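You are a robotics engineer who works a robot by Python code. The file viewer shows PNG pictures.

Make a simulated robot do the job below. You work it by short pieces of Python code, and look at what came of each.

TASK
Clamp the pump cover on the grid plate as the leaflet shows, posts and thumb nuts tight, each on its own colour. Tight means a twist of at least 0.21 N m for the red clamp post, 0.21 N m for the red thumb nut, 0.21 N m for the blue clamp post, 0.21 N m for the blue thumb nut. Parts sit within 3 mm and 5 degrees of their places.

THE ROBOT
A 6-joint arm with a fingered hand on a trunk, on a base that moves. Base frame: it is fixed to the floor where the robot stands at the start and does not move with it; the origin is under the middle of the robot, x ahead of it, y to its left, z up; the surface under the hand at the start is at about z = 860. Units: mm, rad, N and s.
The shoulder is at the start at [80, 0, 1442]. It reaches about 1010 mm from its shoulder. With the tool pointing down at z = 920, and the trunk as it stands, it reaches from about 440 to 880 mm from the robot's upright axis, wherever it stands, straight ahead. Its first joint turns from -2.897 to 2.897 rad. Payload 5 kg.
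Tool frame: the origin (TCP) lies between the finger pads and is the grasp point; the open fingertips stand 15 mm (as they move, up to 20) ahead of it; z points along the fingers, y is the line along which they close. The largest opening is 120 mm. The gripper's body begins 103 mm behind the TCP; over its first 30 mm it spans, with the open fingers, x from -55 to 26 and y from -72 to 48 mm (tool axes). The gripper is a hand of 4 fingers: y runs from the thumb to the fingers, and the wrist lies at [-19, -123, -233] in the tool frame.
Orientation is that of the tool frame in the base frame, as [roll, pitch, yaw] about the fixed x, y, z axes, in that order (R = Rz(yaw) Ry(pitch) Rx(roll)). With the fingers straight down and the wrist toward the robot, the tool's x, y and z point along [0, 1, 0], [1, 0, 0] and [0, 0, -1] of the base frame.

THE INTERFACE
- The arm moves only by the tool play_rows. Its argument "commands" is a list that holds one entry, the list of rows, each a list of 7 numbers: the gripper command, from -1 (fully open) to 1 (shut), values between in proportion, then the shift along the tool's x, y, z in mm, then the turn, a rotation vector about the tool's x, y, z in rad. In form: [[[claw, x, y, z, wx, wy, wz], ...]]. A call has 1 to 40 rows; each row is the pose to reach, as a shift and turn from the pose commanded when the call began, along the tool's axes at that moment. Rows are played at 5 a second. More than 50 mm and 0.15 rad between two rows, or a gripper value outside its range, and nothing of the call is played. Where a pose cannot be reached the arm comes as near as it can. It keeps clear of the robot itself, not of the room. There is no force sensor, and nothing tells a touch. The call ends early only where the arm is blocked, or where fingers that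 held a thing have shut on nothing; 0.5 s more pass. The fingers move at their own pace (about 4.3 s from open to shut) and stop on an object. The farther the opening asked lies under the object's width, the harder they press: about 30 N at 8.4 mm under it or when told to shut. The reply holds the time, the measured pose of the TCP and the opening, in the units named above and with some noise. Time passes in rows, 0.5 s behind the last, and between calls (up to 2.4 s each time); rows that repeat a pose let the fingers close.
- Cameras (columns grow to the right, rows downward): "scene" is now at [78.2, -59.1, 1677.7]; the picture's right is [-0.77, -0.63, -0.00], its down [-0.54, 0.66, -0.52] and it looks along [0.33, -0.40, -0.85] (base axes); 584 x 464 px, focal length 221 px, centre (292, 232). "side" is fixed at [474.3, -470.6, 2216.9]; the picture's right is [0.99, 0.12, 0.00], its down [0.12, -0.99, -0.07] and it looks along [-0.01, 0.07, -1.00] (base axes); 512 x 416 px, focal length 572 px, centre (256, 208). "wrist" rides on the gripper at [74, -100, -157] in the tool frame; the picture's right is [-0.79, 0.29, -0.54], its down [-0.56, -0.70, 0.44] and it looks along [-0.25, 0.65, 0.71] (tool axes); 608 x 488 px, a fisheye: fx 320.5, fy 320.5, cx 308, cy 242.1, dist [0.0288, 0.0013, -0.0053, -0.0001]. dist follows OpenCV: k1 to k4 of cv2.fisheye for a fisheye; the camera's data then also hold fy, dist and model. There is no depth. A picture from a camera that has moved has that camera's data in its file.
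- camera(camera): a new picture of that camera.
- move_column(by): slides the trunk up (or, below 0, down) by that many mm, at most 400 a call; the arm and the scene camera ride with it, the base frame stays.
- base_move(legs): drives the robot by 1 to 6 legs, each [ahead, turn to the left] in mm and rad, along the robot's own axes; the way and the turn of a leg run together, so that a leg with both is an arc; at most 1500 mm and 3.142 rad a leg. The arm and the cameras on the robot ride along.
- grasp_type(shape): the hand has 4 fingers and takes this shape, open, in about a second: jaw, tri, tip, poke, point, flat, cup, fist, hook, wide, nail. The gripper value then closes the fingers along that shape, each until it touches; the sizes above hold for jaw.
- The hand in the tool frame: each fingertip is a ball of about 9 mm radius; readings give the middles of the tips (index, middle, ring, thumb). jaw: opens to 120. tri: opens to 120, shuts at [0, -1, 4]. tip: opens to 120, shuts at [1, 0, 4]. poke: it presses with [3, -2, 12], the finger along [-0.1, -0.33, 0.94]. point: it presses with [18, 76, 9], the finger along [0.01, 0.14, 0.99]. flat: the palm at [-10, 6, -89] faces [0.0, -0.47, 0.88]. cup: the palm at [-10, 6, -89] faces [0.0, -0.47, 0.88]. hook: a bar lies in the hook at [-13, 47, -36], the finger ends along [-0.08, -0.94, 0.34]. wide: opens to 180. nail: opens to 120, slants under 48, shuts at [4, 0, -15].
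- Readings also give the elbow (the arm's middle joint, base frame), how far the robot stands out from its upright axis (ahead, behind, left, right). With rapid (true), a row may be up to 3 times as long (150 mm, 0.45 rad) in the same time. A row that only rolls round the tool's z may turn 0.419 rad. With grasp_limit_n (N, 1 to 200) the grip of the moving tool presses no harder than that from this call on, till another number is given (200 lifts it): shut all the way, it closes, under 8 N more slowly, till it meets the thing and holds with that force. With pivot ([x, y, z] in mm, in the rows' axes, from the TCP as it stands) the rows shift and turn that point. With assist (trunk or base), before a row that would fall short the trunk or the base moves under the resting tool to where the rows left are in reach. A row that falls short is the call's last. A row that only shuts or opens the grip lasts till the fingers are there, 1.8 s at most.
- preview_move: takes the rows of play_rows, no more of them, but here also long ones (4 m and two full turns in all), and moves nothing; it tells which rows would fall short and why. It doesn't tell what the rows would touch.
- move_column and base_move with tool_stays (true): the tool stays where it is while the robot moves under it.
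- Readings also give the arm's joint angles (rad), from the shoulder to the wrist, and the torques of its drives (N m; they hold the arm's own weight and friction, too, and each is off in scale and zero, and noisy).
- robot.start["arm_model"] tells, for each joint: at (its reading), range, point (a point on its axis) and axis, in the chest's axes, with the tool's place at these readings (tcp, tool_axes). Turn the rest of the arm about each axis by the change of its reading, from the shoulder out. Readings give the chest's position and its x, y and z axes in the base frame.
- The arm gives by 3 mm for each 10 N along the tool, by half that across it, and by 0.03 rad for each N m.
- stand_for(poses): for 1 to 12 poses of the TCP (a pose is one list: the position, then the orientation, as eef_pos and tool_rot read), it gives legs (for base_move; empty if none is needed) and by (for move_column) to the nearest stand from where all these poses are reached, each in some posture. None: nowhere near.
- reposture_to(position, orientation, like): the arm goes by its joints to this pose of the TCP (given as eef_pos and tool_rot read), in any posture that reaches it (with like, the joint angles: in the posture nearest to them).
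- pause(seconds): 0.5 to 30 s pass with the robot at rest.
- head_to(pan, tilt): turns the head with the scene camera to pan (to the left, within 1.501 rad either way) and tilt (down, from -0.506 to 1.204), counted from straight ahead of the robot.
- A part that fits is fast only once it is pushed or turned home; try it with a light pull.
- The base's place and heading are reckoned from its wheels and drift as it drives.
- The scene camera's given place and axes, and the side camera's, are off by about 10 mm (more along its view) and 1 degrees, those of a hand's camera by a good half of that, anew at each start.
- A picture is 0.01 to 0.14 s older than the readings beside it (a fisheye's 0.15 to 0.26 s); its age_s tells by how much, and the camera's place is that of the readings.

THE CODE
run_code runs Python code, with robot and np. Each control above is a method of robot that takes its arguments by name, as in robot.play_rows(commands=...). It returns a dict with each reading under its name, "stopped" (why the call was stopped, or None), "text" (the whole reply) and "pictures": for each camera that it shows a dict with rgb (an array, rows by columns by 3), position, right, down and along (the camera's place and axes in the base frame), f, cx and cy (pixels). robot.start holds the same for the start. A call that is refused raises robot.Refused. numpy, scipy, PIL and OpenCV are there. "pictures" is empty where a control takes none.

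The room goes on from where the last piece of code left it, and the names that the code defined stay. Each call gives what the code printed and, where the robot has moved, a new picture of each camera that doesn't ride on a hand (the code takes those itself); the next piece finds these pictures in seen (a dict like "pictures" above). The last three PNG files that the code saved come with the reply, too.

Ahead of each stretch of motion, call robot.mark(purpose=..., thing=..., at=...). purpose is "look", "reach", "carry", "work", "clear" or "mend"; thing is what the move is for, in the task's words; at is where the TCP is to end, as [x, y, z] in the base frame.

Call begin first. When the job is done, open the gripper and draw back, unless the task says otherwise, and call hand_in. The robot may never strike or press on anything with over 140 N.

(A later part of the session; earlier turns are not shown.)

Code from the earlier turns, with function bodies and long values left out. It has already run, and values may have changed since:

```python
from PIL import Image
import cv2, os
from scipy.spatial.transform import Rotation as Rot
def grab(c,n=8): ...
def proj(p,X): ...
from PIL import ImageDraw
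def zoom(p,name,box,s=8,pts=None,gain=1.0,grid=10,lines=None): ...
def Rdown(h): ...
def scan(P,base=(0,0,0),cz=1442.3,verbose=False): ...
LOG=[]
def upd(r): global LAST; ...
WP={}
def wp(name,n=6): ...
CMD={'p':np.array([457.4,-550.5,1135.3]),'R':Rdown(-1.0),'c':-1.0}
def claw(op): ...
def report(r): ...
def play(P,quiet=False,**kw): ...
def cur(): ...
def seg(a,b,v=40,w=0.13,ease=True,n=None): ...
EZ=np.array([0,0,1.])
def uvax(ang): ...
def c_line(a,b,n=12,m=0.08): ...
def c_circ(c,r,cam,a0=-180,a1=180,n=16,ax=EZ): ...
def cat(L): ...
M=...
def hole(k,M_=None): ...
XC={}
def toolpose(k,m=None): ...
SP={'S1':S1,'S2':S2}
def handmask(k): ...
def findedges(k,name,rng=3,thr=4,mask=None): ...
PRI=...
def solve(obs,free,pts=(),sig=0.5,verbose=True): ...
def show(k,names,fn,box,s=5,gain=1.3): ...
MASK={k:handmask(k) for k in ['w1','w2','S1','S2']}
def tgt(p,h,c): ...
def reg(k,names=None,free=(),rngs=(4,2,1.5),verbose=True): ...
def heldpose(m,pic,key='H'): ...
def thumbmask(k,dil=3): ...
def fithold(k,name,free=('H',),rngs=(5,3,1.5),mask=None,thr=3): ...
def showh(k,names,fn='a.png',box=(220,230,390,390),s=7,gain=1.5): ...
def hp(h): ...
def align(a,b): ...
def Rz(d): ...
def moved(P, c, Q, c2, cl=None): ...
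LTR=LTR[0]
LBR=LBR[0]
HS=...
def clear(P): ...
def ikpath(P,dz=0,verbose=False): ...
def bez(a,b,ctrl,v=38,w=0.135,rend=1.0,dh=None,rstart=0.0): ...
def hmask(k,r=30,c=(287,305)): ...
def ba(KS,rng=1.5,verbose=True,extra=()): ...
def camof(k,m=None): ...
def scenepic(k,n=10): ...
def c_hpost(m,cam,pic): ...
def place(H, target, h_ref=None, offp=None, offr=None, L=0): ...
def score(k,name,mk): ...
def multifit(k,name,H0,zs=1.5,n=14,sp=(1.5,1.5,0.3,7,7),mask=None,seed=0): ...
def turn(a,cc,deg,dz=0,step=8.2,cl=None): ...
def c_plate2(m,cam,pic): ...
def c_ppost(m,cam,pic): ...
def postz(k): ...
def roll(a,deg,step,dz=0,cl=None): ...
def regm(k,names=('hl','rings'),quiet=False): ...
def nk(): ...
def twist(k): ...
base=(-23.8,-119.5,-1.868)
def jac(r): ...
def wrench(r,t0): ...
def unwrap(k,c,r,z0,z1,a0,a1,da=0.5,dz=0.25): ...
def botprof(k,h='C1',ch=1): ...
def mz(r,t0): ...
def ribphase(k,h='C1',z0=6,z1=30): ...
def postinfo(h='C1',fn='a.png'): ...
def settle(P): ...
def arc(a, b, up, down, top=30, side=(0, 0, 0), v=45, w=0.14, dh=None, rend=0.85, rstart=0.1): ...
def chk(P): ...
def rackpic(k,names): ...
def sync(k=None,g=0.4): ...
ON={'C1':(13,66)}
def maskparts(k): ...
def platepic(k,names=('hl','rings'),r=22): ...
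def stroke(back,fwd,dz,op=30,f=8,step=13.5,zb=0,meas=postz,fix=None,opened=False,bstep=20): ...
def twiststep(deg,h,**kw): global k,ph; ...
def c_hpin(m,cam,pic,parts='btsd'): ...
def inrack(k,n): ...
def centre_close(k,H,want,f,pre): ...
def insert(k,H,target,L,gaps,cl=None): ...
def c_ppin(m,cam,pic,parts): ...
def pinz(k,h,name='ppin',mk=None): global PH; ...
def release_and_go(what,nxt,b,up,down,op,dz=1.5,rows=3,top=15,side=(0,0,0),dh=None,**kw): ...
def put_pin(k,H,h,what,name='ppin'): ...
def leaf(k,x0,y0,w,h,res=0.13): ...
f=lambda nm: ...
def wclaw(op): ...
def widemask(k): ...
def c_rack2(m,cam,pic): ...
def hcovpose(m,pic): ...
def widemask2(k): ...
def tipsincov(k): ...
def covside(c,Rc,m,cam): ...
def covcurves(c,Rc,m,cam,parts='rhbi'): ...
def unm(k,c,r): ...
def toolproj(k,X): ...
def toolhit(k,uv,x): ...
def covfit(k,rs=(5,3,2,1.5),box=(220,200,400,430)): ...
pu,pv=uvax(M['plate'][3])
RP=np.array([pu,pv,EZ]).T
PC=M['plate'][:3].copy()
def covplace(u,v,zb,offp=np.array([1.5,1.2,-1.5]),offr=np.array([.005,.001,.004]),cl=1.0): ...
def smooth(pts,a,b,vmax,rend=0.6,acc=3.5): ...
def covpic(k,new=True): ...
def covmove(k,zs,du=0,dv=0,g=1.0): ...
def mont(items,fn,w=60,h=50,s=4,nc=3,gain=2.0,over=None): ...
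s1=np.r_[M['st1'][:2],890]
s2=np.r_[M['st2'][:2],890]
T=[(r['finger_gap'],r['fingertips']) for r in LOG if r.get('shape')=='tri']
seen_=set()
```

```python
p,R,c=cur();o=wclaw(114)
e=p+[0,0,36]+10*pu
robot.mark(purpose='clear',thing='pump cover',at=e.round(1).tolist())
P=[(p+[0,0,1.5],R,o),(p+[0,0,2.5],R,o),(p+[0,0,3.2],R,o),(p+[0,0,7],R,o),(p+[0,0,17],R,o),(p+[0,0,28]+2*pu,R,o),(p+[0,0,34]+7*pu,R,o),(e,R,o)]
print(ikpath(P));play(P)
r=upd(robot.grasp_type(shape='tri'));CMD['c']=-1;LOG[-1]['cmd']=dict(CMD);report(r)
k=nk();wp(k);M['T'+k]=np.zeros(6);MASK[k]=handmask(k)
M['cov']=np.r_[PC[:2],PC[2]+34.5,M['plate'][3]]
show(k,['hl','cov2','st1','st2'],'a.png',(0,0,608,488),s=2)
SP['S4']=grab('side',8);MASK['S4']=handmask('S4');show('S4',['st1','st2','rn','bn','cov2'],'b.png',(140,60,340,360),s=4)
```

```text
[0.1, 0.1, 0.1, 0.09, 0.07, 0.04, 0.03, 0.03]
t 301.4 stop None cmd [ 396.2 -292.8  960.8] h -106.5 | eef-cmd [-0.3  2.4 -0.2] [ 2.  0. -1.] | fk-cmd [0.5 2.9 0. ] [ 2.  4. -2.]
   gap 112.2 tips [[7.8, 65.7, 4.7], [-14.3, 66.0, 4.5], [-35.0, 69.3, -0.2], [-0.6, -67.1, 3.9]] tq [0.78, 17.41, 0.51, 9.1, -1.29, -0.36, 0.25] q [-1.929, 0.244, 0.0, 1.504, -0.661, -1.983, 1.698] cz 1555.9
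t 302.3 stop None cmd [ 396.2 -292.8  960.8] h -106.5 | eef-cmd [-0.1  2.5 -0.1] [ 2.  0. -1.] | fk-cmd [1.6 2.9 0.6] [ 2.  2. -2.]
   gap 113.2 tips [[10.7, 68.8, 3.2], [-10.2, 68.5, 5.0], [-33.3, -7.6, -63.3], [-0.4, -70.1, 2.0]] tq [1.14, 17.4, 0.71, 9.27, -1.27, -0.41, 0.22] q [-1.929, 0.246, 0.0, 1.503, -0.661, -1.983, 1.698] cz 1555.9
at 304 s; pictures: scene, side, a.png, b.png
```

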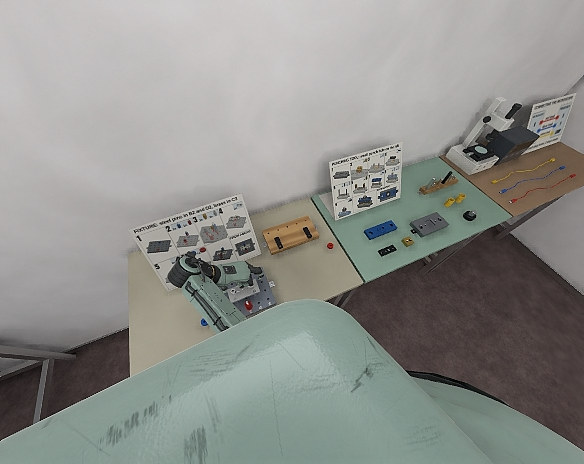

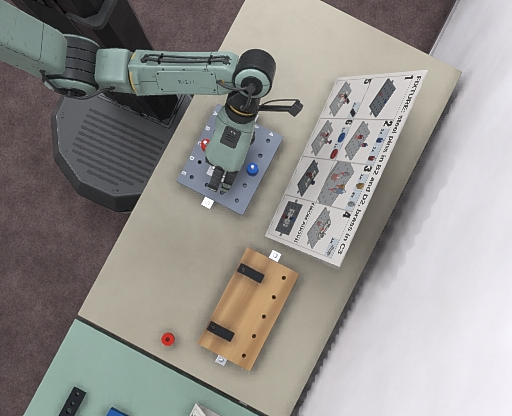

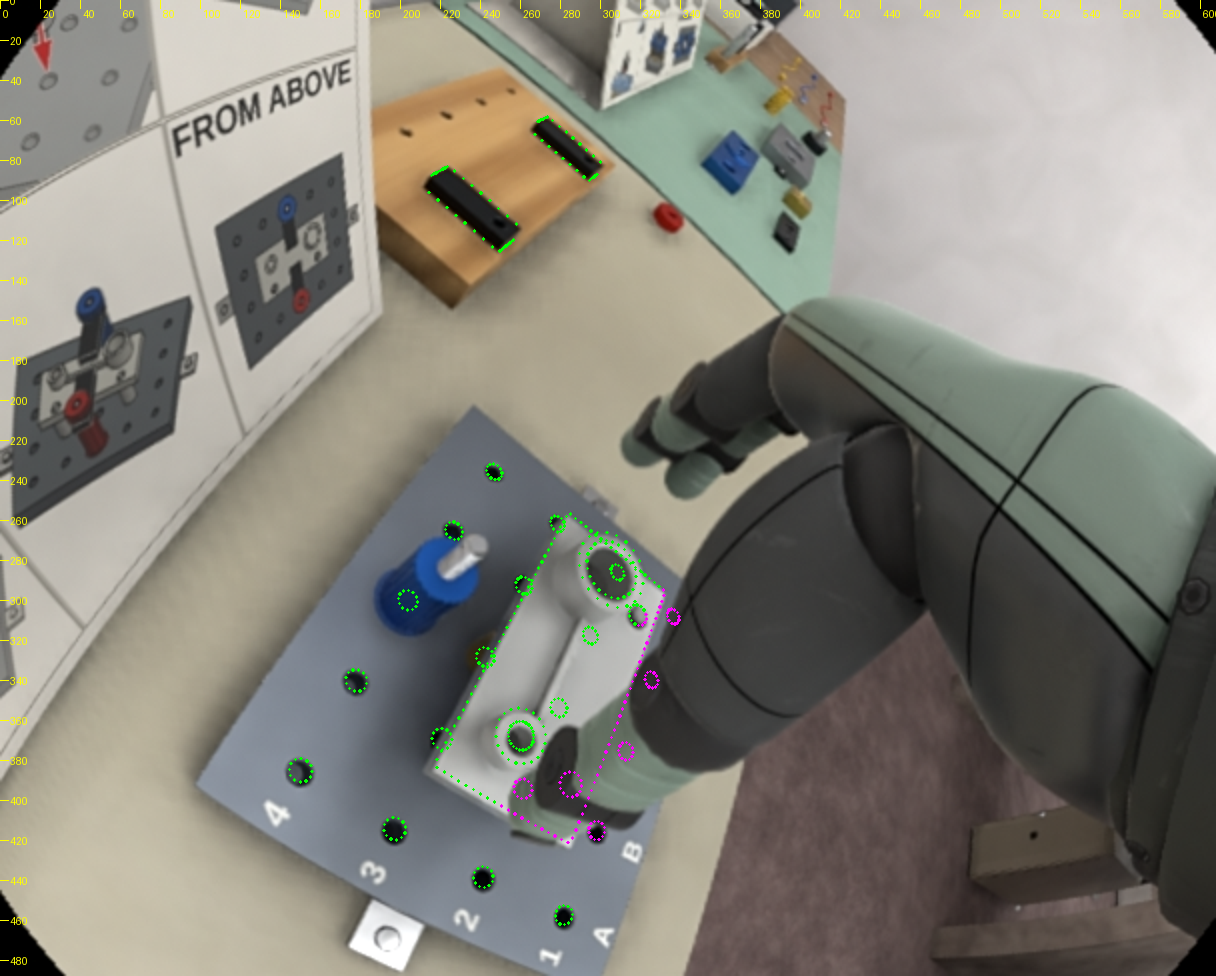

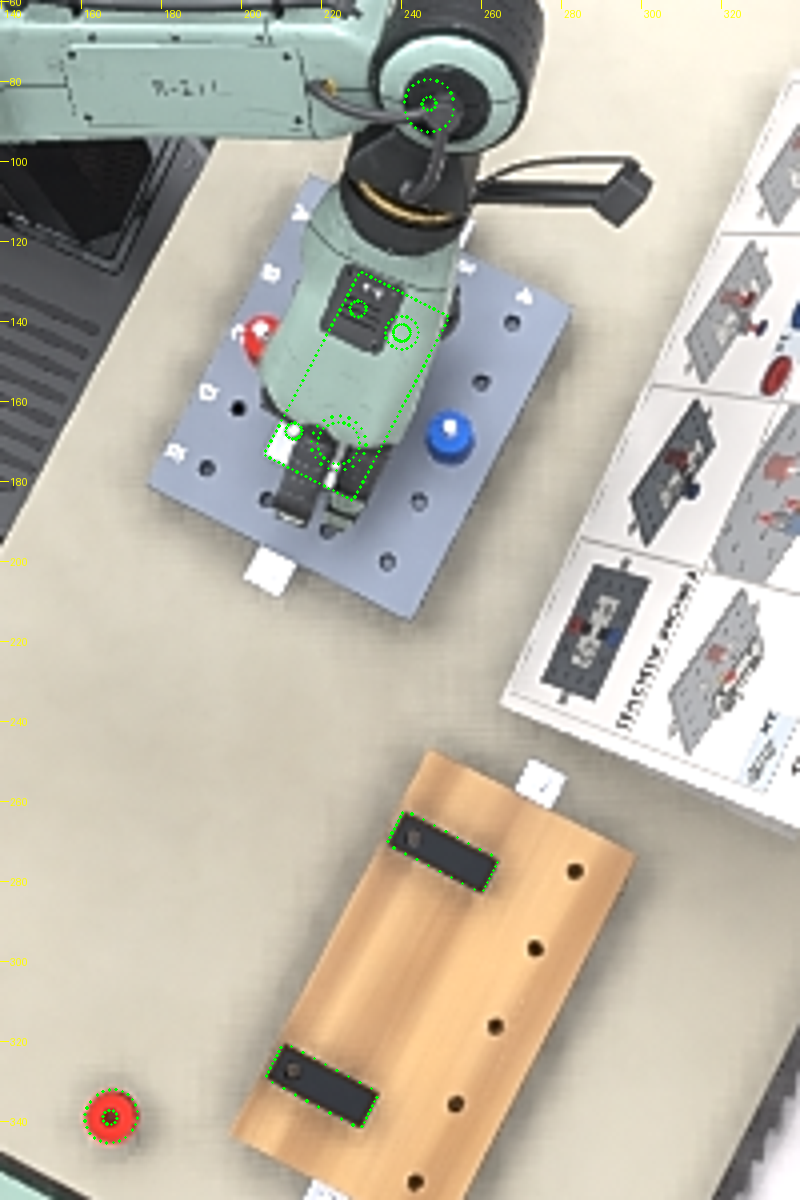

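```python
def hull(im,q,X): cv2.fillConvexPoly(im,cv2.convexHull(proj(q,np.array(X)).round().astype(np.int32)),255)
EXTRA=[[PC+RP@[i*62,j*31,z] for i in(-1,1) for j in(-1,1) for z in(24,35)],[PC+RP@[36+17*np.cos(a),8+17*np.sin(a),z] for a in np.arange(0,6.28,.5) for z in(35,54)]]
_maskparts=maskparts if '_maskparts' not in globals() else _maskparts
def maskparts(k):
    _maskparts(k);q=camof(k)
    for X in EXTRA: hull(MASK[k],q,X)
hm=handmask(k);MASK[k]=hm.copy();maskparts(k)
for rng in (3,2,1.5): solve([findedges(k,'hl',rng)],['T'+k],verbose=rng==1.5)
PRI['cov']=(M['cov'].copy(),np.array([10,10,5,5]))
for rng in (3,2,1.5): solve([findedges(k,'cov2',rng,mask=hm)],['cov'],verbose=rng==1.5)
print((M['cov'][:3]-PC)@RP)
zoom(camof(k),'a.png',(0,70,190,260),6,gain=1.6,grid=20)
def stcurves(c,Rc,m,cam,parts='tbh'):
    # c: middle of the top face; Rc columns: across, along (toward the toe), up
    u,v,w=Rc.T;a,b,th,d,rh=m['std'];L=[];P=[c+u*i*b+v*j*a for i,j in [(-1,-1),(1,-1),(1,1),(-1,1)]];Nn=[-v,u,v,-u]
    for i in range(4):
        dz=-th*w*((cam-P[i])@Nn[i]>0);n=12 if i%2==0 else 28
        L.append(c_line(P[i]+dz,P[(i+1)%4]+dz,n,0.05))
        if 't' in parts: L.append(c_line(P[i],P[(i+1)%4],n//2,0.08))
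    if 'h' in parts: L.append(c_circ(c-d*v,rh,cam,n=16,ax=w))
    return cat(L)
for nm in('st1','st2'): XC[nm+'b']=(lambda nm:lambda m,cam,pic:stcurves(np.r_[m[nm][:2],m['rack'][2]+m['std'][2]],np.array([*uvax(m[nm][2]),EZ]).T,m,cam))(nm)
PRI['std']=(M['std'].copy(),np.array([1,1,1,2,1.]))
its=[('w55','st1b'),('w56','st1b'),('w37','st1b'),('w65','st1b'),('w66','st2b'),('w60','st2b'),('w3','st1b'),('w37','st2b'),('w2','st1b')]
for rng in (2.5,1.5,1.2): solve([findedges(a,b,rng,thr=2.5) for a,b in its],['st1','st2','std'],verbose=rng==1.2)
mont([('w55',s1),('w74',s1),('w65',s1),('w37',s1),('w66',s2),('w3',s1)],'b.png',w=50,h=50,s=4,over=['st1b','st2b'])
```

```text
Tw86 [-0.59 -1.27 -0.22 -0.93  0.25 -0.61] +- [0.24 0.19 0.35 2.02 2.32 1.35]
[('w86', 'hl', 76, 0.4)]
cov [ 384.93 -281.13  912.93  -19.75] +- [0.13 0.11 0.24 0.08]
[('w86', 'cov2', 149, 0.17)]
[-0.374  0.119 34.849]
st1 [ 467.56 -540.96  -20.1 ] +- [0.02 0.02 0.06]
st2 [ 415.58 -682.29  -19.94] +- [0.04 0.04 0.1 ]
std [30.96 10.9   9.22 19.82  4.78] +- [0.02 0.02 0.05 0.05 0.04]
[('w55', 'st1b', 130, 0.24), ('w56', 'st1b', 124, 0.27), ('w37', 'st1b', 136, 0.18), ('w65', 'st1b', 115, 0.18), ('w66', 'st2b', 87, 0.17), ('w60', 'st2b', 135, 0.13), ('w3', 'st1b', 136, 0.13), ('w37', 'st2b', 116, 0.15), ('w2', 'st1b', 122, 0.09)]
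at 304 s; pictures: a.png, b.png
```

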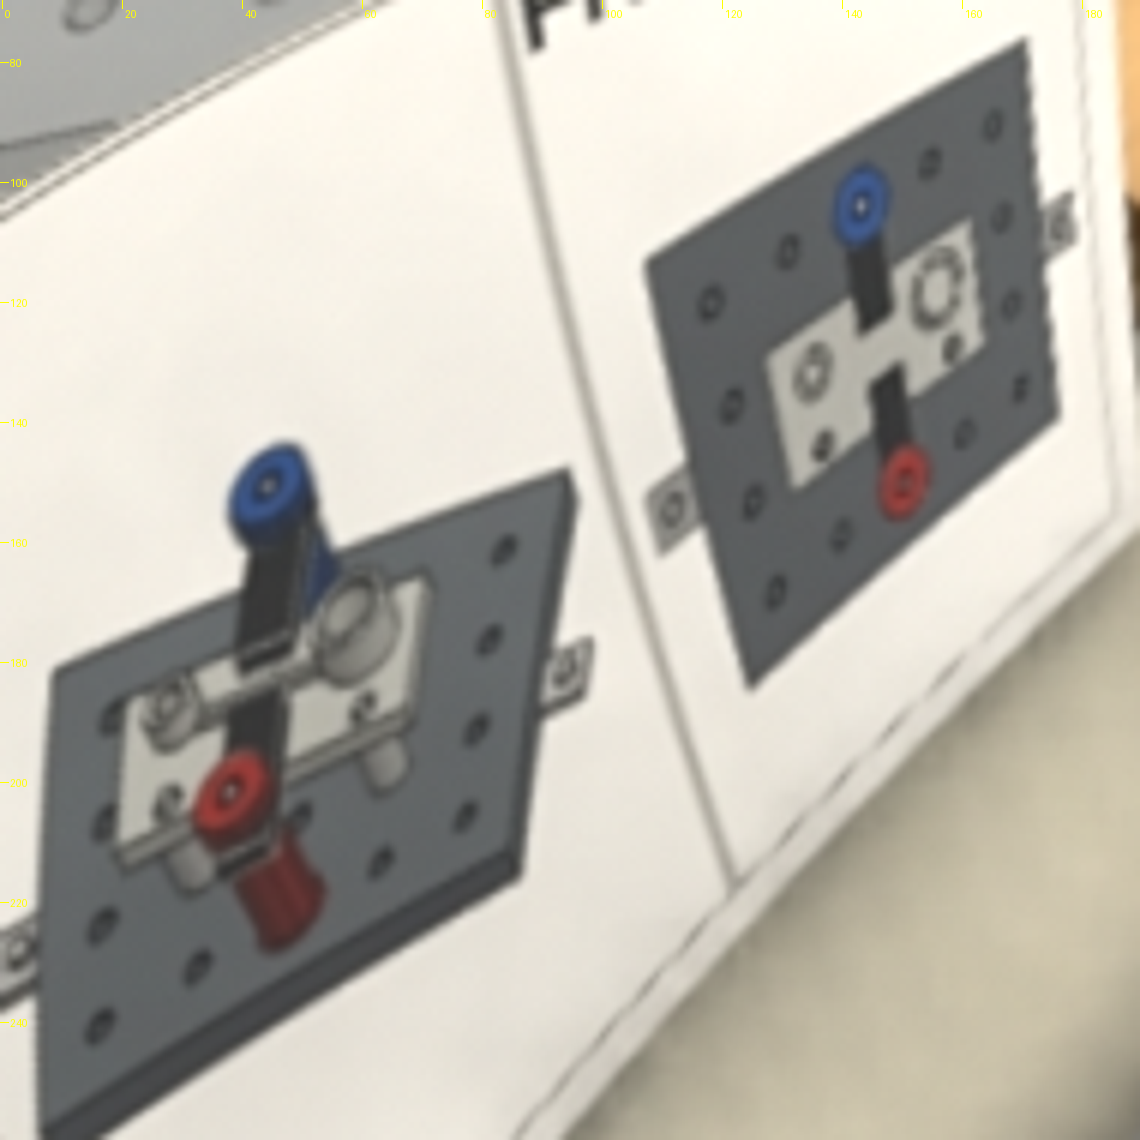

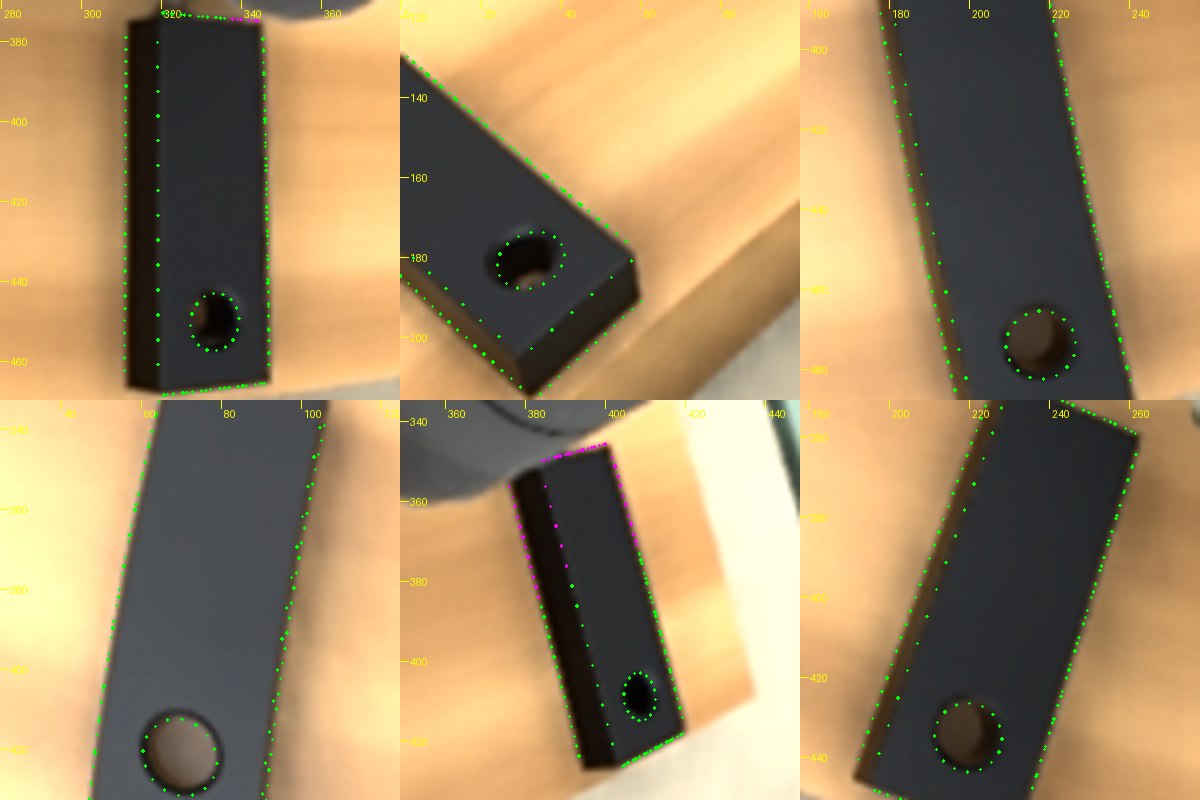

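```python
TX=Rot.from_rotvec([-0.035,0,0]).as_matrix()
def stgrasp(nm,dz=0,op=36):
    u,v=uvax(M[nm][2]);return (np.r_[M[nm][:2],M['rack'][2]+12.5+dz]+1.5*v+1.0*u,Rdown(M[nm][2]-90)@TX,claw(op))
b=stgrasp('st1',18)
P=smooth([cur()[0]+90*pu+[0,0,6],b[0]-35*pu-25*pv+[0,0,25]],cur(),b,32,rend=0.7)
chk(P);print([clear([x]) for x in P],ikpath(P))
print(ikpath(P+seg(b,(hole('C1')+21*pv+[0,0,86],Rdown(-110.1)@TX,1),n=8)+[(hole('C1')+21*pv+[0,0,z],Rdown(-110.1)@TX,1) for z in (80,70,54)])[-11:])
```

```text
14 rows; leaflet 3.8 ik 0.03
[[393, -298, 962, -107], [384, -312, 963, -107], [374, -334, 965, -108], [366, -362, 967, -108], [367, -389, 967, -109], [380, -414, 964, -109], [402, -437, 959, -109], [427, -461, 953, -110], [448, -485, 945, -110], [460, -509, 936, -110], [466, -528, 925, -110], [468, -539, 917, -110], [469, -542, 915, -110], [469, -542, 914, -110]]
[np.float64(150.7), np.float64(154.3), np.float64(157.4), np.float64(156.0), np.float64(147.9), np.float64(130.1), np.float64(106.2), np.float64(76.1), np.float64(50.8), np.float64(31.2), np.float64(15.9), np.float64(6.7), np.float64(4.1), np.float64(3.8)] [0.03, 0.04, 0.06, 0.09, 0.14, 0.18, 0.24, 0.31, 0.38, 0.45, 0.52, 0.56, 0.58, 0.58]
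[0.52, 0.43, 0.34, 0.24, 0.15, 0.07, 0.0, -0.04, -0.03, -0.0, 0.03]
at 304 s; pictures: none, as the robot has not moved
```

```python
q=camof('S4');t,Ra=toolpose(k);im=zoom(q,None,(240,80,320,140),10,gain=1.2,grid=10);d=ImageDraw.Draw(im)
c=t+Ra@np.array([74,-103,-160.])
for a_,b_ in np.vstack([proj(q,c_circ(c,28,q['position'],n=40)[0]),proj(q,camof(k)['position'][None])]):
    x,y=(a_-240+.5)*10,(b_-80+.5)*10;d.ellipse([x-2,y-2,x+2,y+2],fill=(255,0,0))
im.save('a.png')
q=camof(k);im=zoom(q,None,(0,0,304,420),3,gain=1.2,grid=20);d=ImageDraw.Draw(im)
for a_,b_ in proj(q,np.vstack([np.linspace(LBR,LTR,40),np.linspace(LBR,LBR-300*pu,40)])):
    x,y=(a_+.5)*3,(b_+.5)*3;d.ellipse([x-2,y-2,x+2,y+2],fill=(255,0,0))
im.save('b.png')
for h in (-110,-104,-101,-98):
    g=stgrasp('st1');g=(g[0],Rdown(h)@TX,0);print(h,clear([g]),ikpath([(hole('C1')+21*pv+[0,0,z],g[1],1) for z in (90,84,70,54)]))
```

```text
-110 -5.2 [-0.05, -0.03, -0.0, 0.03]
-104 4.7 [0.01, 0.02, 0.05, 0.09]
-101 9.9 [0.03, 0.05, 0.08, 0.11]
-98 15.2 [0.06, 0.08, 0.11, 0.14]
at 304 s; pictures: a.png, b.png
```

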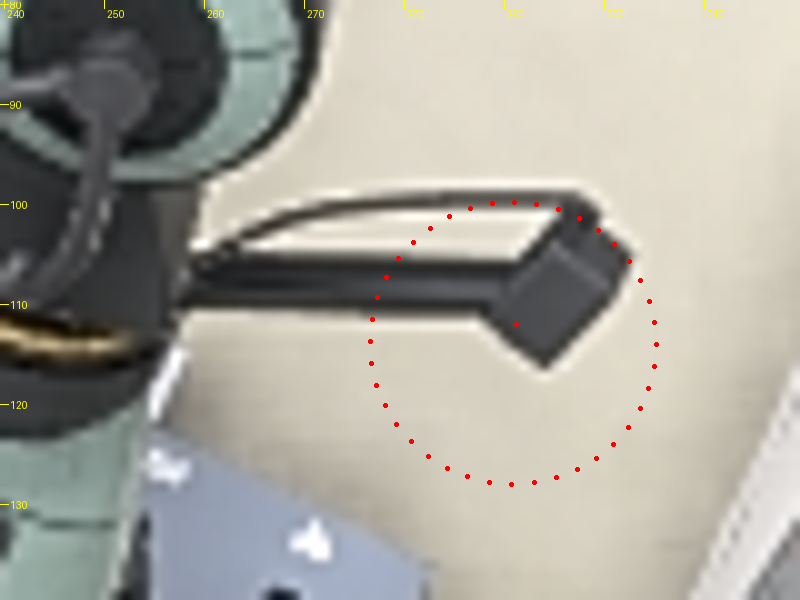

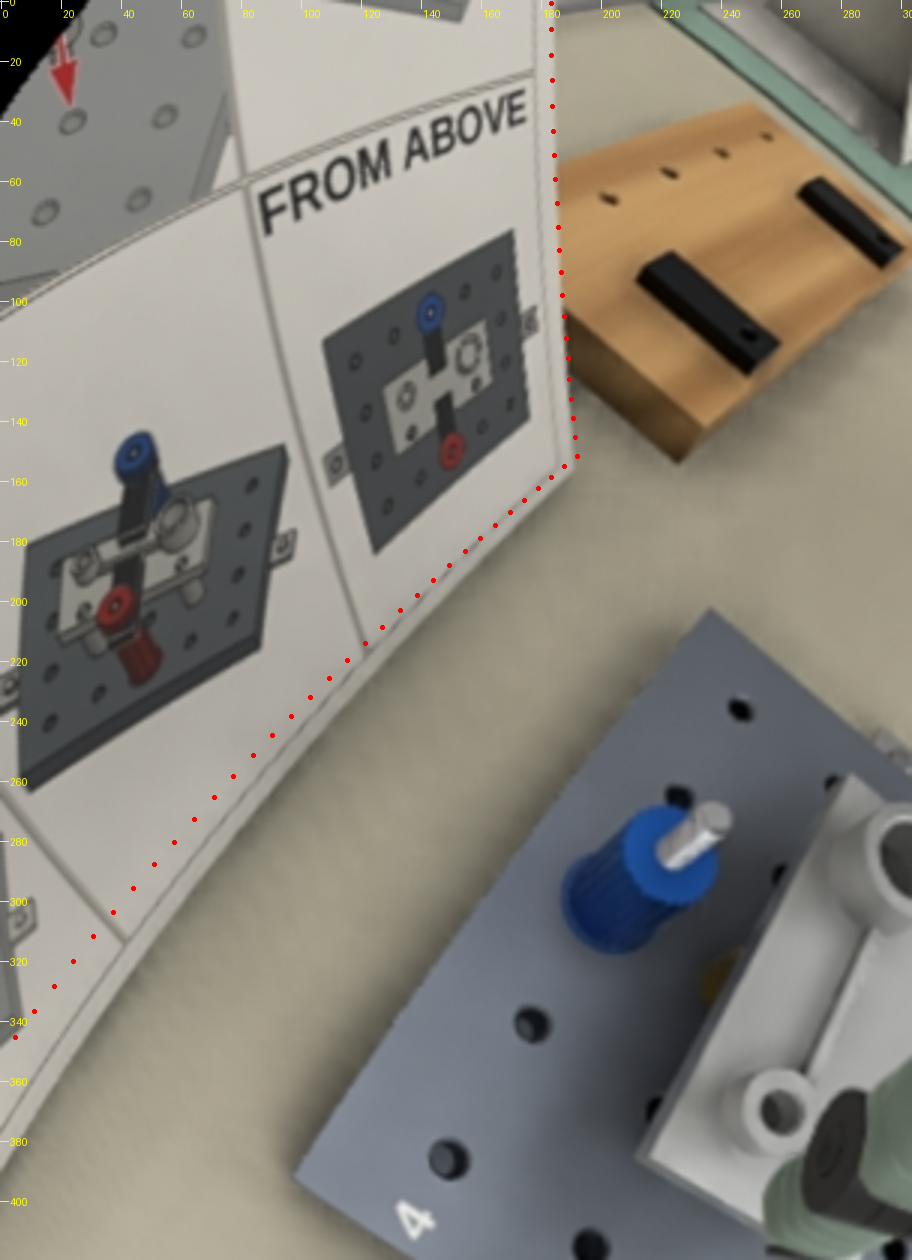

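```python
def stgrasp(nm,dz=0,op=38,h=-101):
    u,v=uvax(M[nm][2]);return (np.r_[M[nm][:2],M['rack'][2]+12.5+dz]+0.5*v+0.8*u,Rdown(h)@TX,claw(op))
b=stgrasp('st1',20)
P=smooth([np.array([410,-400,962.]),b[0]+[-14,32,24]],cur(),b,28,rend=0.6)
chk(P);print([float(clear([x])) for x in P])
robot.mark(purpose='reach',thing='clamp strap',at=stgrasp('st1')[0].round(1).tolist())
play(P)
k=nk();wp(k);MASK[k]=handmask(k);regm(k,['rack2','st1b','st2b'])
show(k,['rack2','st1b','st2b'],'a.png',(0,0,608,488),s=2)
q=camof(k);im=Image.open('a.png');d=ImageDraw.Draw(im)
for a_,b_ in proj(q,np.linspace(LBR,LTR,40)[:26]):
    x,y=(a_+.5)*2,(b_+.5)*2;d.ellipse([x-2,y-2,x+2,y+2],fill=(255,0,0))
im.save('a.png')
```

```text
15 rows; leaflet 21.0 ik 0.04
[[396, -297, 961, -106], [397, -309, 961, -105], [398, -328, 962, -105], [402, -354, 962, -104], [406, -378, 962, -103], [411, -403, 962, -102], [418, -427, 960, -102], [427, -451, 957, -101], [438, -474, 951, -101], [448, -497, 945, -101], [457, -518, 937, -101], [463, -531, 926, -101], [467, -539, 919, -101], [468, -542, 917, -101], [468, -542, 916, -101]]
[147.5, 143.5, 136.6, 126.4, 115.5, 104.4, 92.6, 82.2, 67.3, 55.1, 47.1, 32.9, 24.0, 21.4, 21.0]
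t 307.3 stop None cmd [ 467.8 -541.9  916.3] h -101.0 | eef-cmd [-0.1  0.4 -0.2] [-1.  1. -1.] | fk-cmd [ 1.4  1.3 -0.8] [ 1.  2. -1.]
   gap 37.8 tips [[11.0, 28.0, 5.5], [-10.6, 27.6, 4.1], [-33.2, -7.7, -64.8], [0.5, -29.4, 2.6]] tq [1.11, 23.2, 0.42, 10.41, -1.34, 0.09, 0.21] q [-1.48, 0.499, 0.0, 0.972, -0.681, -1.372, 1.48] cz 1555.9
w87 T [ 0.4 -0.3 -0.5 -2.2  1.9 -1.6] score 101 of 113 off [ 1.2  0.4 -1.4] [-2.  3. -2.]
at 307 s; pictures: scene, side, a.png
```

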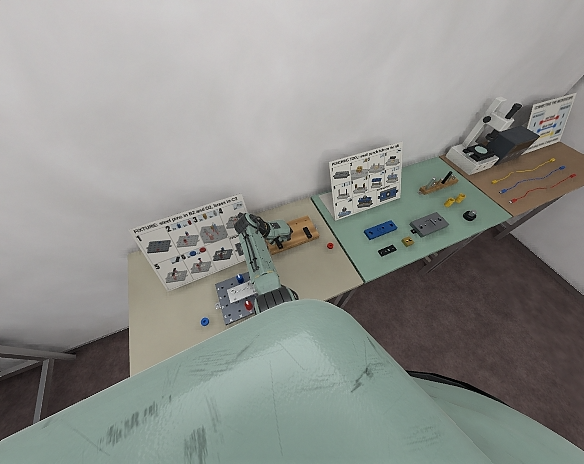

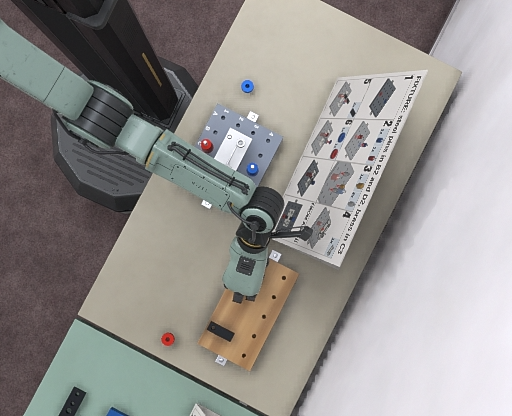

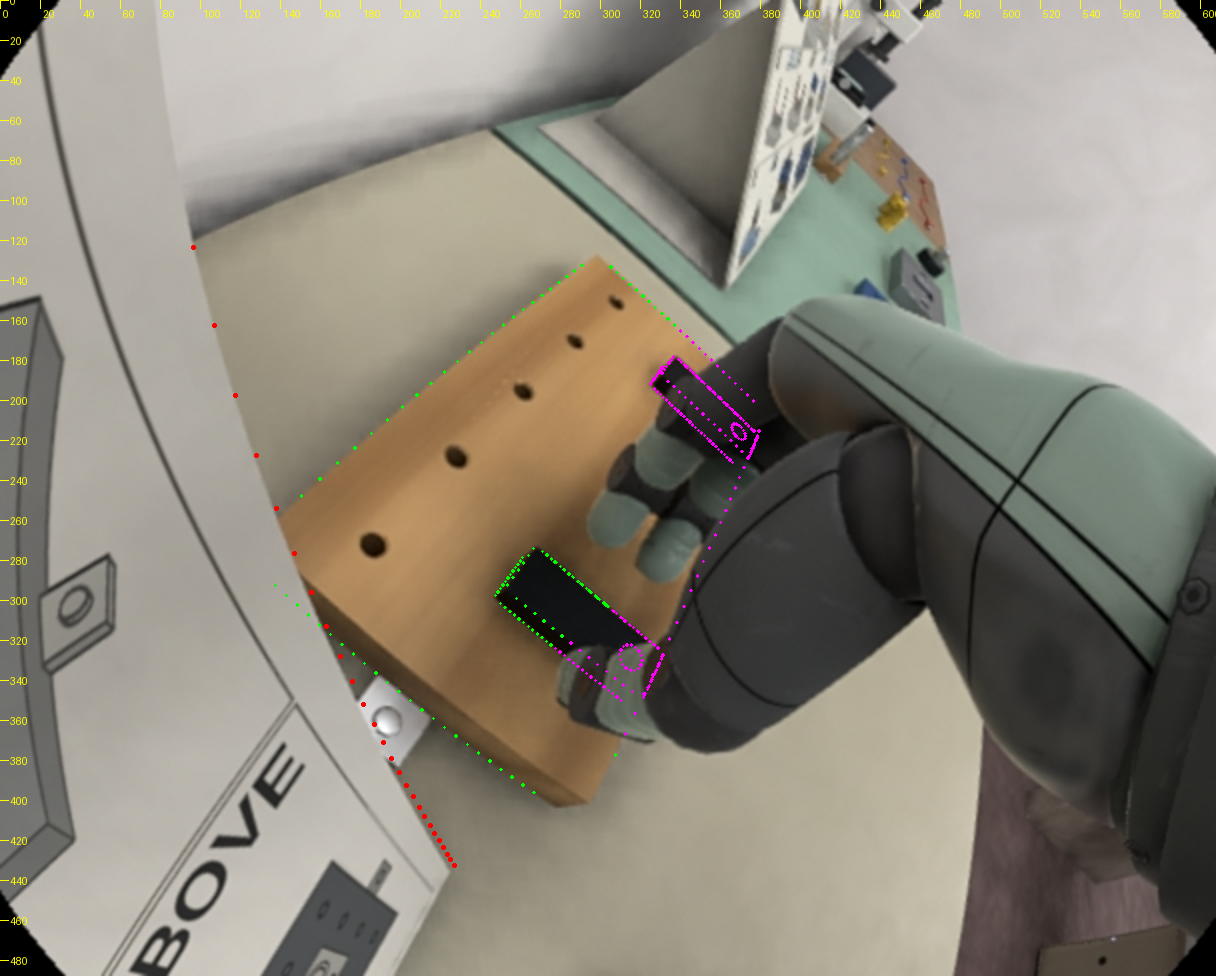

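```python
t0=np.array(LAST['joint torques']);sync(k);g=stgrasp('st1',-0.3,op=34)
P=settle(seg(cur(),g,n=4));play(P)
k=nk();wp(k);MASK[k]=handmask(k);regm(k,['rack2','st1b'])
def tipsat(k,nm):
    t,Ra=toolpose(k);return ((t+WP[k]['tips'][[0,1,3]]@Ra.T-np.r_[M[nm][:2],M['rack'][2]])@np.array([*uvax(M[nm][2]),EZ]).T).round(1).tolist()
print(tipsat(k,'st1'),mz(LAST,t0));show(k,['rack2','st1b'],'a.png',(220,220,380,380),s=5,gain=1.8)
```

```text
t 308.8 stop None cmd [ 467.8 -541.9  896. ] h -101.0 | eef-cmd [-0.9  0.8  2.4] [ 2.  2. -2.] | fk-cmd [-0.7  0.5  3.4] [ 1. -1. -1.]
   gap 35.3 tips [[11.3, 24.3, 5.0], [-11.1, 25.6, 4.3], [-31.7, -8.2, -65.2], [-0.5, -24.4, 2.2]] tq [0.17, 20.98, 0.89, 7.73, -0.46, -0.04, 0.1] q [-1.477, 0.506, 0.0, 0.911, -0.688, -1.326, 1.515] cz 1555.9
w88 T [-0.2 -0.2 -0.1 -2.8  0.7 -1.9] score 98 of 107 off [-1.1 -0.2  3.4] [-1.  1. -3.]
[[23.8, 14.5, 11.4], [28.5, -7.4, 12.2], [-22.6, -4.7, 12.5]] [ 0.05 -1.55  5.15 -0.03]
at 309 s; pictures: scene, side, a.png
```

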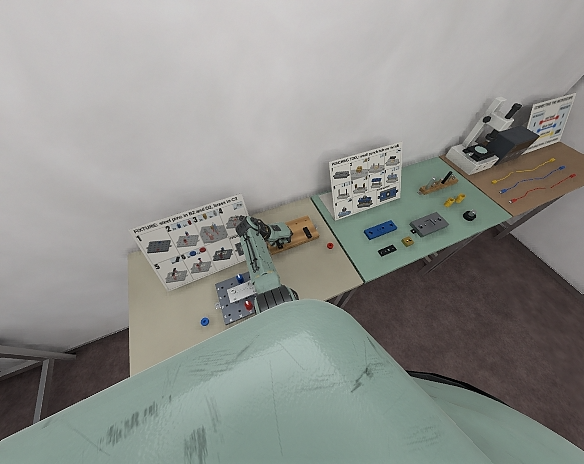

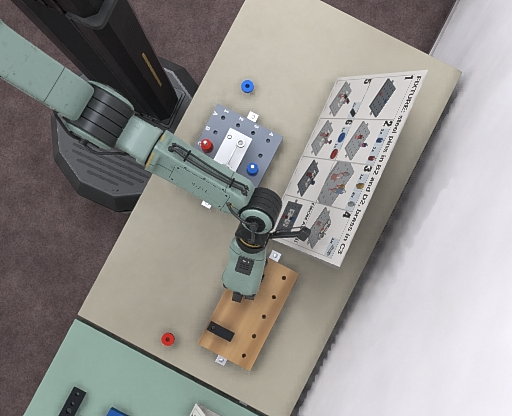

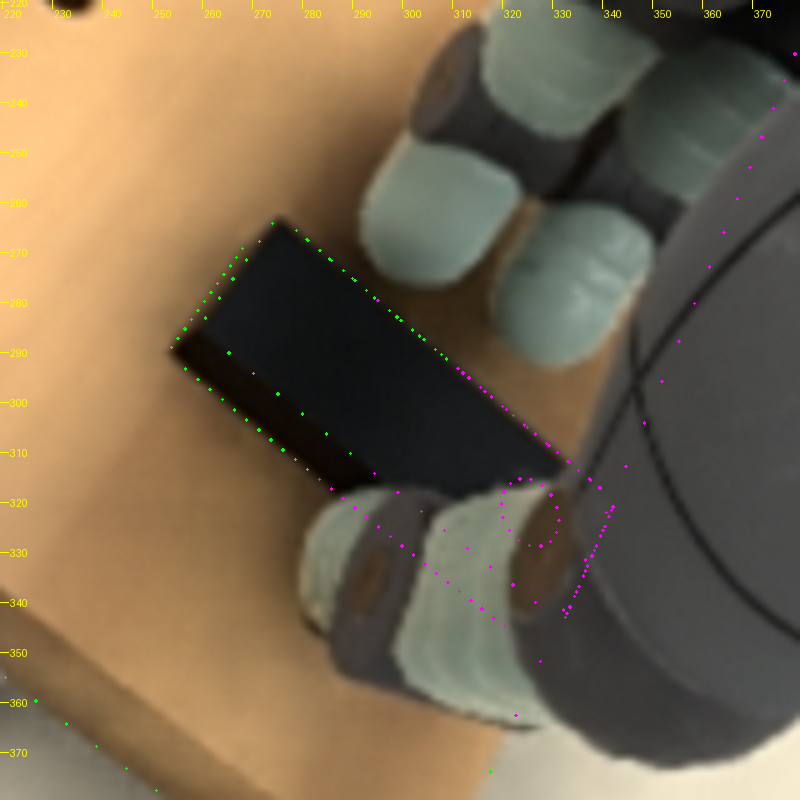

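```python
p,R,c=cur();e=np.r_[p[:2],917.]-3*pv
robot.mark(purpose='mend',thing='clamp strap',at=e.round(1).tolist())
P=seg(cur(),(e,Rdown(-103),c),n=3);play(P)
r=upd(robot.grasp_type(shape='nail'));CMD['c']=-1;LOG[-1]['cmd']=dict(CMD);report(r)
robot.mark(purpose='reach',thing='clamp strap',at=np.r_[e[:2],884].round(1).tolist())
P=seg(cur(),(e-[0,0,9],Rdown(-103),claw(34)),n=15);play(P)
k=nk();wp(k);MASK[k]=handmask(k);regm(k,['rack2','st1b'])
print(tipsat(k,'st1'));show(k,['rack2','st1b'],'a.png',(220,190,420,390),s=5,gain=1.8)
```

```text
t 309.9 stop None cmd [ 464.9 -540.9  917. ] h -103.0 | eef-cmd [-0.7  0.2  0.9] [-0.  0. -2.] | fk-cmd [-0.6  0.9  0.7] [-2. -1. -3.]
   gap 34.0 tips [[11.3, 24.3, 5.0], [-11.1, 25.6, 4.3], [-31.7, -8.2, -65.2], [0.1, -26.7, 4.0]] tq [0.92, 24.1, 0.82, 9.81, -1.35, 0.11, 0.23] q [-1.468, 0.497, 0.0, 0.997, -0.646, -1.405, 1.482] cz 1555.1
t 310.8 stop None cmd [ 464.9 -540.9  917. ] h -103.0 | eef-cmd [-1.   0.1  1.2] [-2.  0. -2.] | fk-cmd [-1.5  1.1  0.2] [-1.  0. -3.]
   gap 110.2 tips [[1.2, 67.7, 3.6], [-11.6, -2.9, -52.1], [-31.7, -8.2, -65.2], [-0.5, -67.8, 2.8]] tq [1.05, 23.52, 1.01, 9.99, -1.26, 0.1, 0.22] q [-1.468, 0.497, 0.0, 0.995, -0.646, -1.405, 1.482] cz 1555.1
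t 315.6 stop None cmd [ 464.9 -540.9  908. ] h -103.0 | eef-cmd [-1.1  1.6 -0.3] [-2.  0. -2.] | fk-cmd [-0.6  2.3 -0.4] [-0.  0. -2.]
   gap 34.8 tips [[2.6, 26.5, -15.1], [-11.8, -4.1, -56.3], [-31.7, -8.2, -65.2], [3.0, -27.1, -16.6]] tq [0.96, 23.47, 0.35, 10.29, -1.22, -0.07, 0.18] q [-1.47, 0.504, 0.0, 0.955, -0.649, -1.379, 1.503] cz 1555.1
w89 T [-0.  -0.5 -0.3 -2.8  2.  -2.9] score 120 of 129 off [-0.7  1.2 -0.5] [-3.  2. -4.]
[[25.9, 2.1, 38.9], [-2.9, -15.8, 80.0], [-27.4, -3.9, 40.2]]
at 316 s; pictures: scene, side, a.png
```

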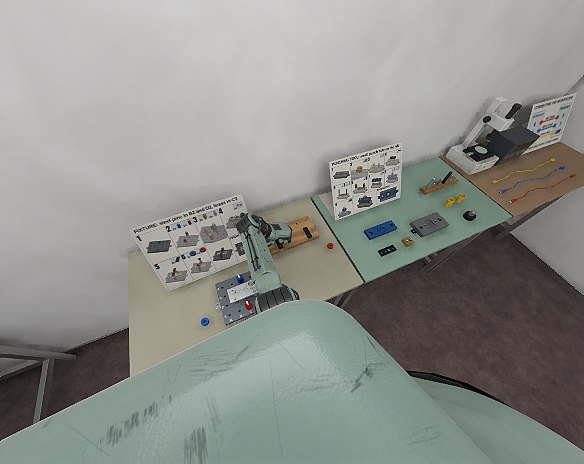

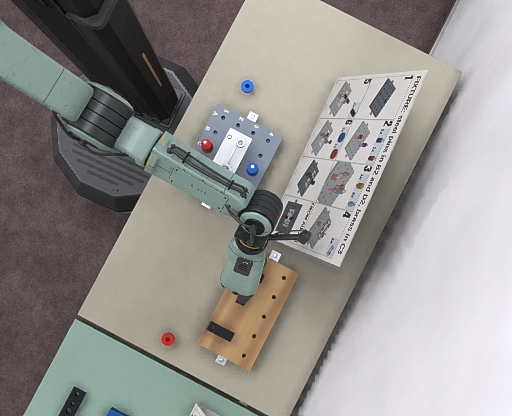

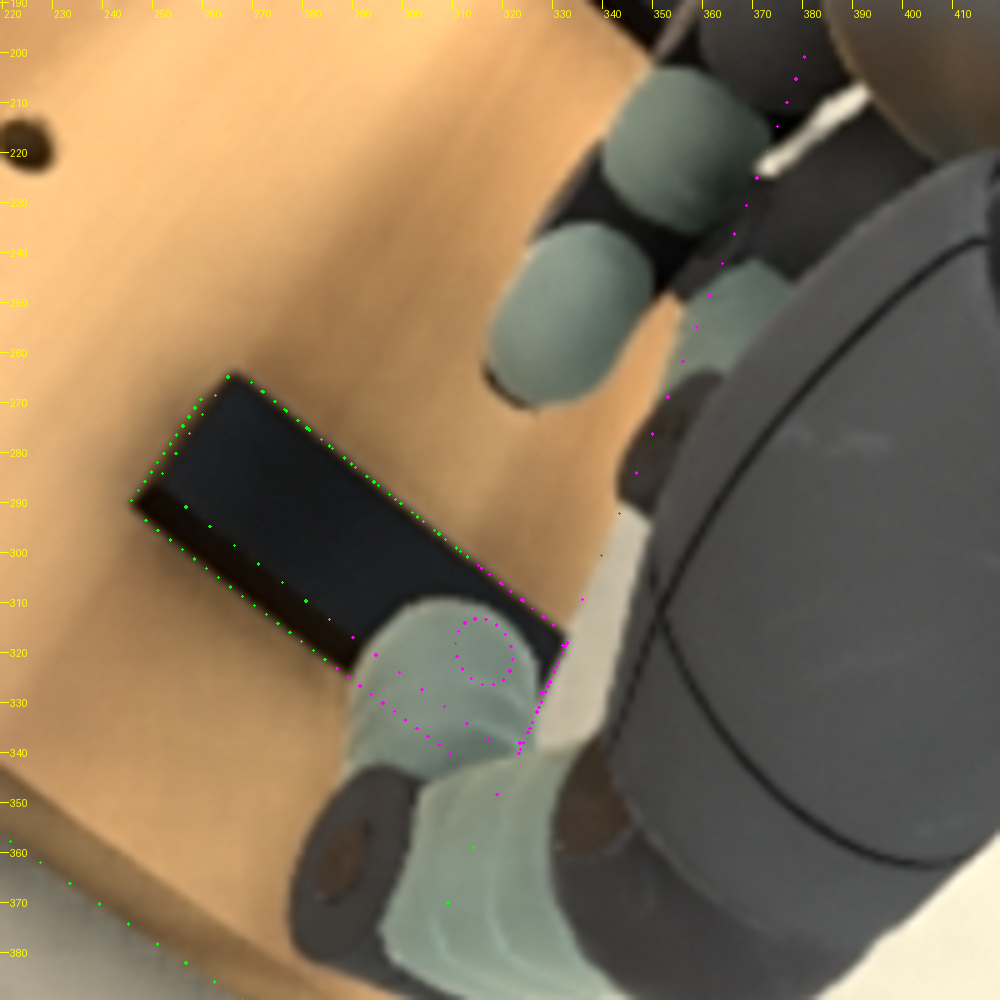

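```python
print(toolhit(k,(320.5,269.5),2.6),toolhit(k,(288,361),13))
NT=np.array([2.9,-0.2,-15.8]);TN=Rot.from_rotvec([-0.02,0,0]).as_matrix()
def nailgrasp(nm,zc=12.8,op=34,h=-103,dv=1.3):
    u,v=uvax(M[nm][2]);R=Rdown(h)@TN;return (np.r_[M[nm][:2],M['rack'][2]+zc]+dv*v-R@NT,R,claw(op))
t0=np.array(LAST['joint torques']);sync(k);g=nailgrasp('st1',12.2)
P=settle(seg(cur(),g,n=5));print(clear(P));assert clear(P)>-3
play(P)
k=nk();wp(k);MASK[k]=handmask(k);regm(k,['st1b'])
print(tipsat(k,'st1'),mz(LAST,t0));show(k,['st1b'],'a.png',(220,200,400,390),s=5,gain=1.8)
```

```text
[21.2 -5.1] [-55. -28.]
1.2
t 317.1 stop None cmd [ 465.8 -541.3  880.2] h -103.0 | eef-cmd [-1.5  2.   2.2] [ 7. -2. -1.] | fk-cmd [-1.2  1.2 -0.2] [ 7. -0. -2.]
   gap 34.8 tips [[2.6, 26.5, -15.1], [-11.8, -4.1, -56.3], [-31.7, -8.2, -65.2], [3.0, -27.1, -16.6]] tq [1.2, 23.46, 0.39, 10.02, -1.18, 0.05, 0.22] q [-1.473, 0.539, 0.0, 0.806, -0.679, -1.292, 1.58] cz 1555.1
w90 T [ 1.6 -0.8  0.9 -0.3  0.1 -3.5] score 50 of 53 off [0.6 0.4 1.8] [ 7. -2. -5.]
[[26.1, 4.6, 13.7], [-3.1, -13.3, 54.5], [-27.2, -1.3, 14.5]] [0.63 0.56 1.18 0.02]
at 317 s; pictures: scene, side, a.png
```

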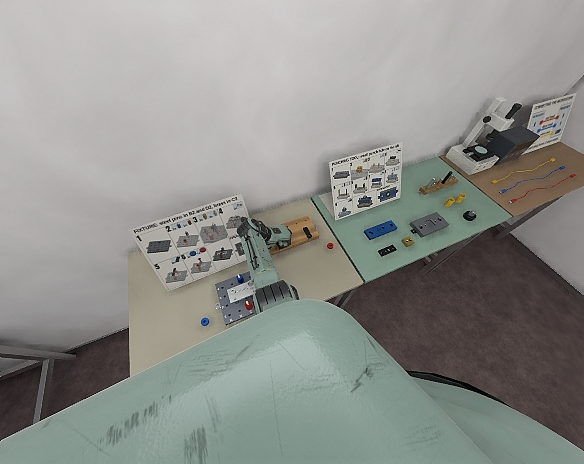

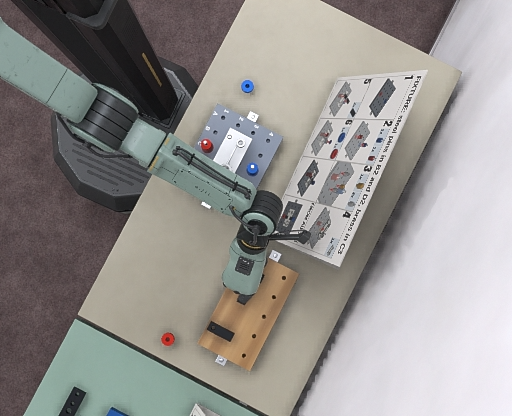

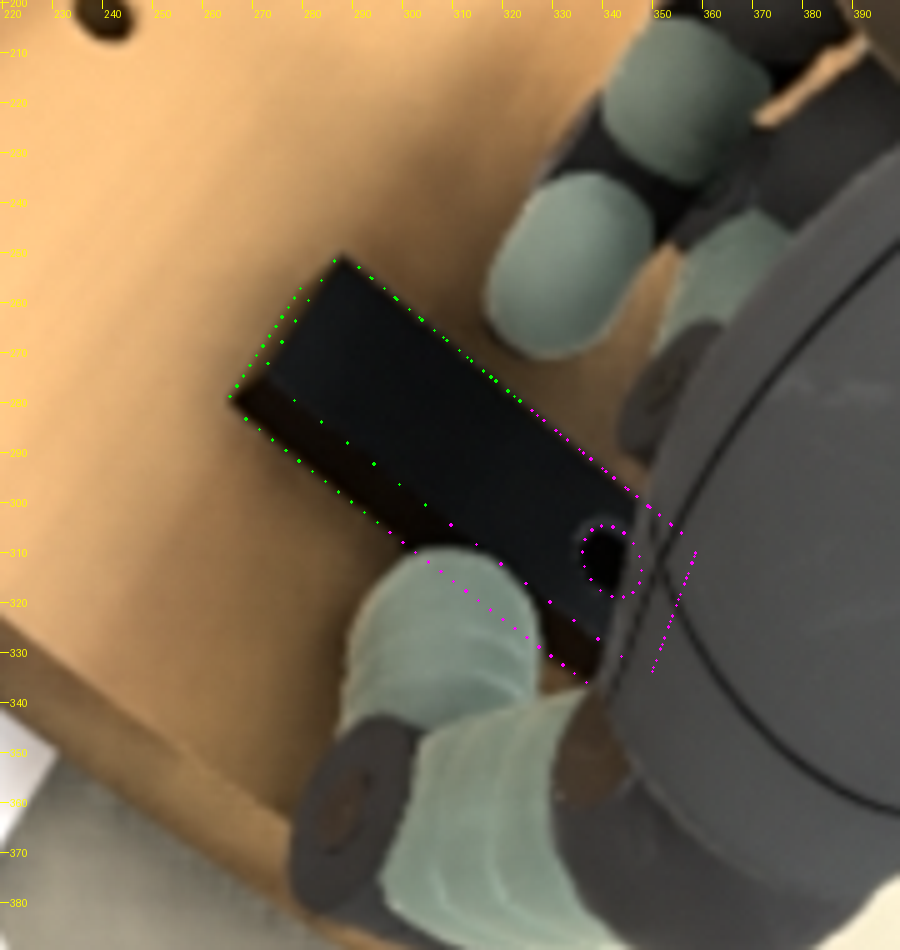

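```python
t0=np.array(LAST['joint torques']);p,R,c=cur()
play([(p+[0,0,-2.5],R,c),(p+[0,0,-3.8],R,c),(p+[0,0,-4],R,c)])
def nailmask(k):
    q=camof(k);t,R=q['T'];tp=proj(q,t+q['tips']@R.T);im=np.zeros((488,608),np.uint8);I=lambda x:tuple(int(round(v)) for v in x);th=tp[3]
    for a,b,r in [(th,th+[-3,15],21),(th+[-8,35],th+[20,45],27),(th+[20,45],(380,345),30),(tp[0],tp[0]+[8,-12],16),(tp[0]+[8,-12],(360,212),19),((360,205),(410,180),30),((430,215),(600,290),70),((520,330),(600,400),75)]: cv2.line(im,I(a),I(b),255,int(2*r))
    cv2.fillPoly(im,[np.array([(337,340),(346,298),(341,284),(352,255),(370,220),(420,200),(470,260),(455,330),(405,368),(350,370)],np.int32)],255)
    yy,xx=np.mgrid[:488,:608];im[np.hypot(xx-308,yy-242)>355]=255;return im
M['rh']=np.array([3.8])
XC['rholes']=lambda m,cam,pic:cat([c_circ(np.r_[m[n],m['rack'][2]],m['rh'][0],cam,n=12) for n in('s1','rp','br','bp','s2')])
solve([findedges(kk,'rholes',2) for kk in('w87','w88','w89')],['rh','s1','rp','br','bp','s2'],verbose=False);print(M['rh'])
def leafmask(k):
    hull(MASK[k],camof(k),[LBR+(LTR-LBR)*s-pu*d for s in(0,.2,.4,.6,.7) for d in(-2,30,60)])
k=nk();wp(k)
for kk in('w90',k):
    MASK[kk]=nailmask(kk);leafmask(kk);regm(kk,['rack2','st1b','rholes']);print(tipsat(kk,'st1'))
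print(mz(LAST,t0));show(k,['st1b','rack2','rholes'],'a.png',(140,100,420,420),s=3,gain=1.6)
```

```text
t 317.9 stop None cmd [ 465.8 -541.3  876.2] h -103.0 | eef-cmd [-0.4 -0.3  1.2] [ 7. -2. -1.] | fk-cmd [-1.5 -0.5  1.3] [ 6. -2.  0.]
   gap 35.0 tips [[4.3, 26.4, -14.6], [-11.8, -4.1, -56.3], [-31.7, -8.2, -65.2], [3.0, -27.1, -16.6]] tq [1.63, 23.18, 0.67, 9.04, -1.07, 0.03, 0.27] q [-1.473, 0.543, 0.0, 0.789, -0.682, -1.279, 1.588] cz 1555.5
[4.181]
w90 T [ 1.6 -1.1  0.7 -3.4 -0.8 -1.3] score 162 of 177 off [0.6 0.2 1.6] [ 4. -3. -3.]
[[26.3, 4.7, 13.5], [-3.0, -13.4, 54.2], [-27.0, -1.4, 14.2]]
w91 T [-0.5  0.5  0.1 -2.5 -0.  -1.7] score 156 of 174 off [-0.6  0.2  1.9] [ 4. -3. -3.]
[[26.3, 5.2, 9.4], [-2.6, -14.6, 50.6], [-26.6, -2.5, 10.5]]
[0.3  0.71 2.1  0.06]
at 318 s; pictures: scene, side, a.png
```

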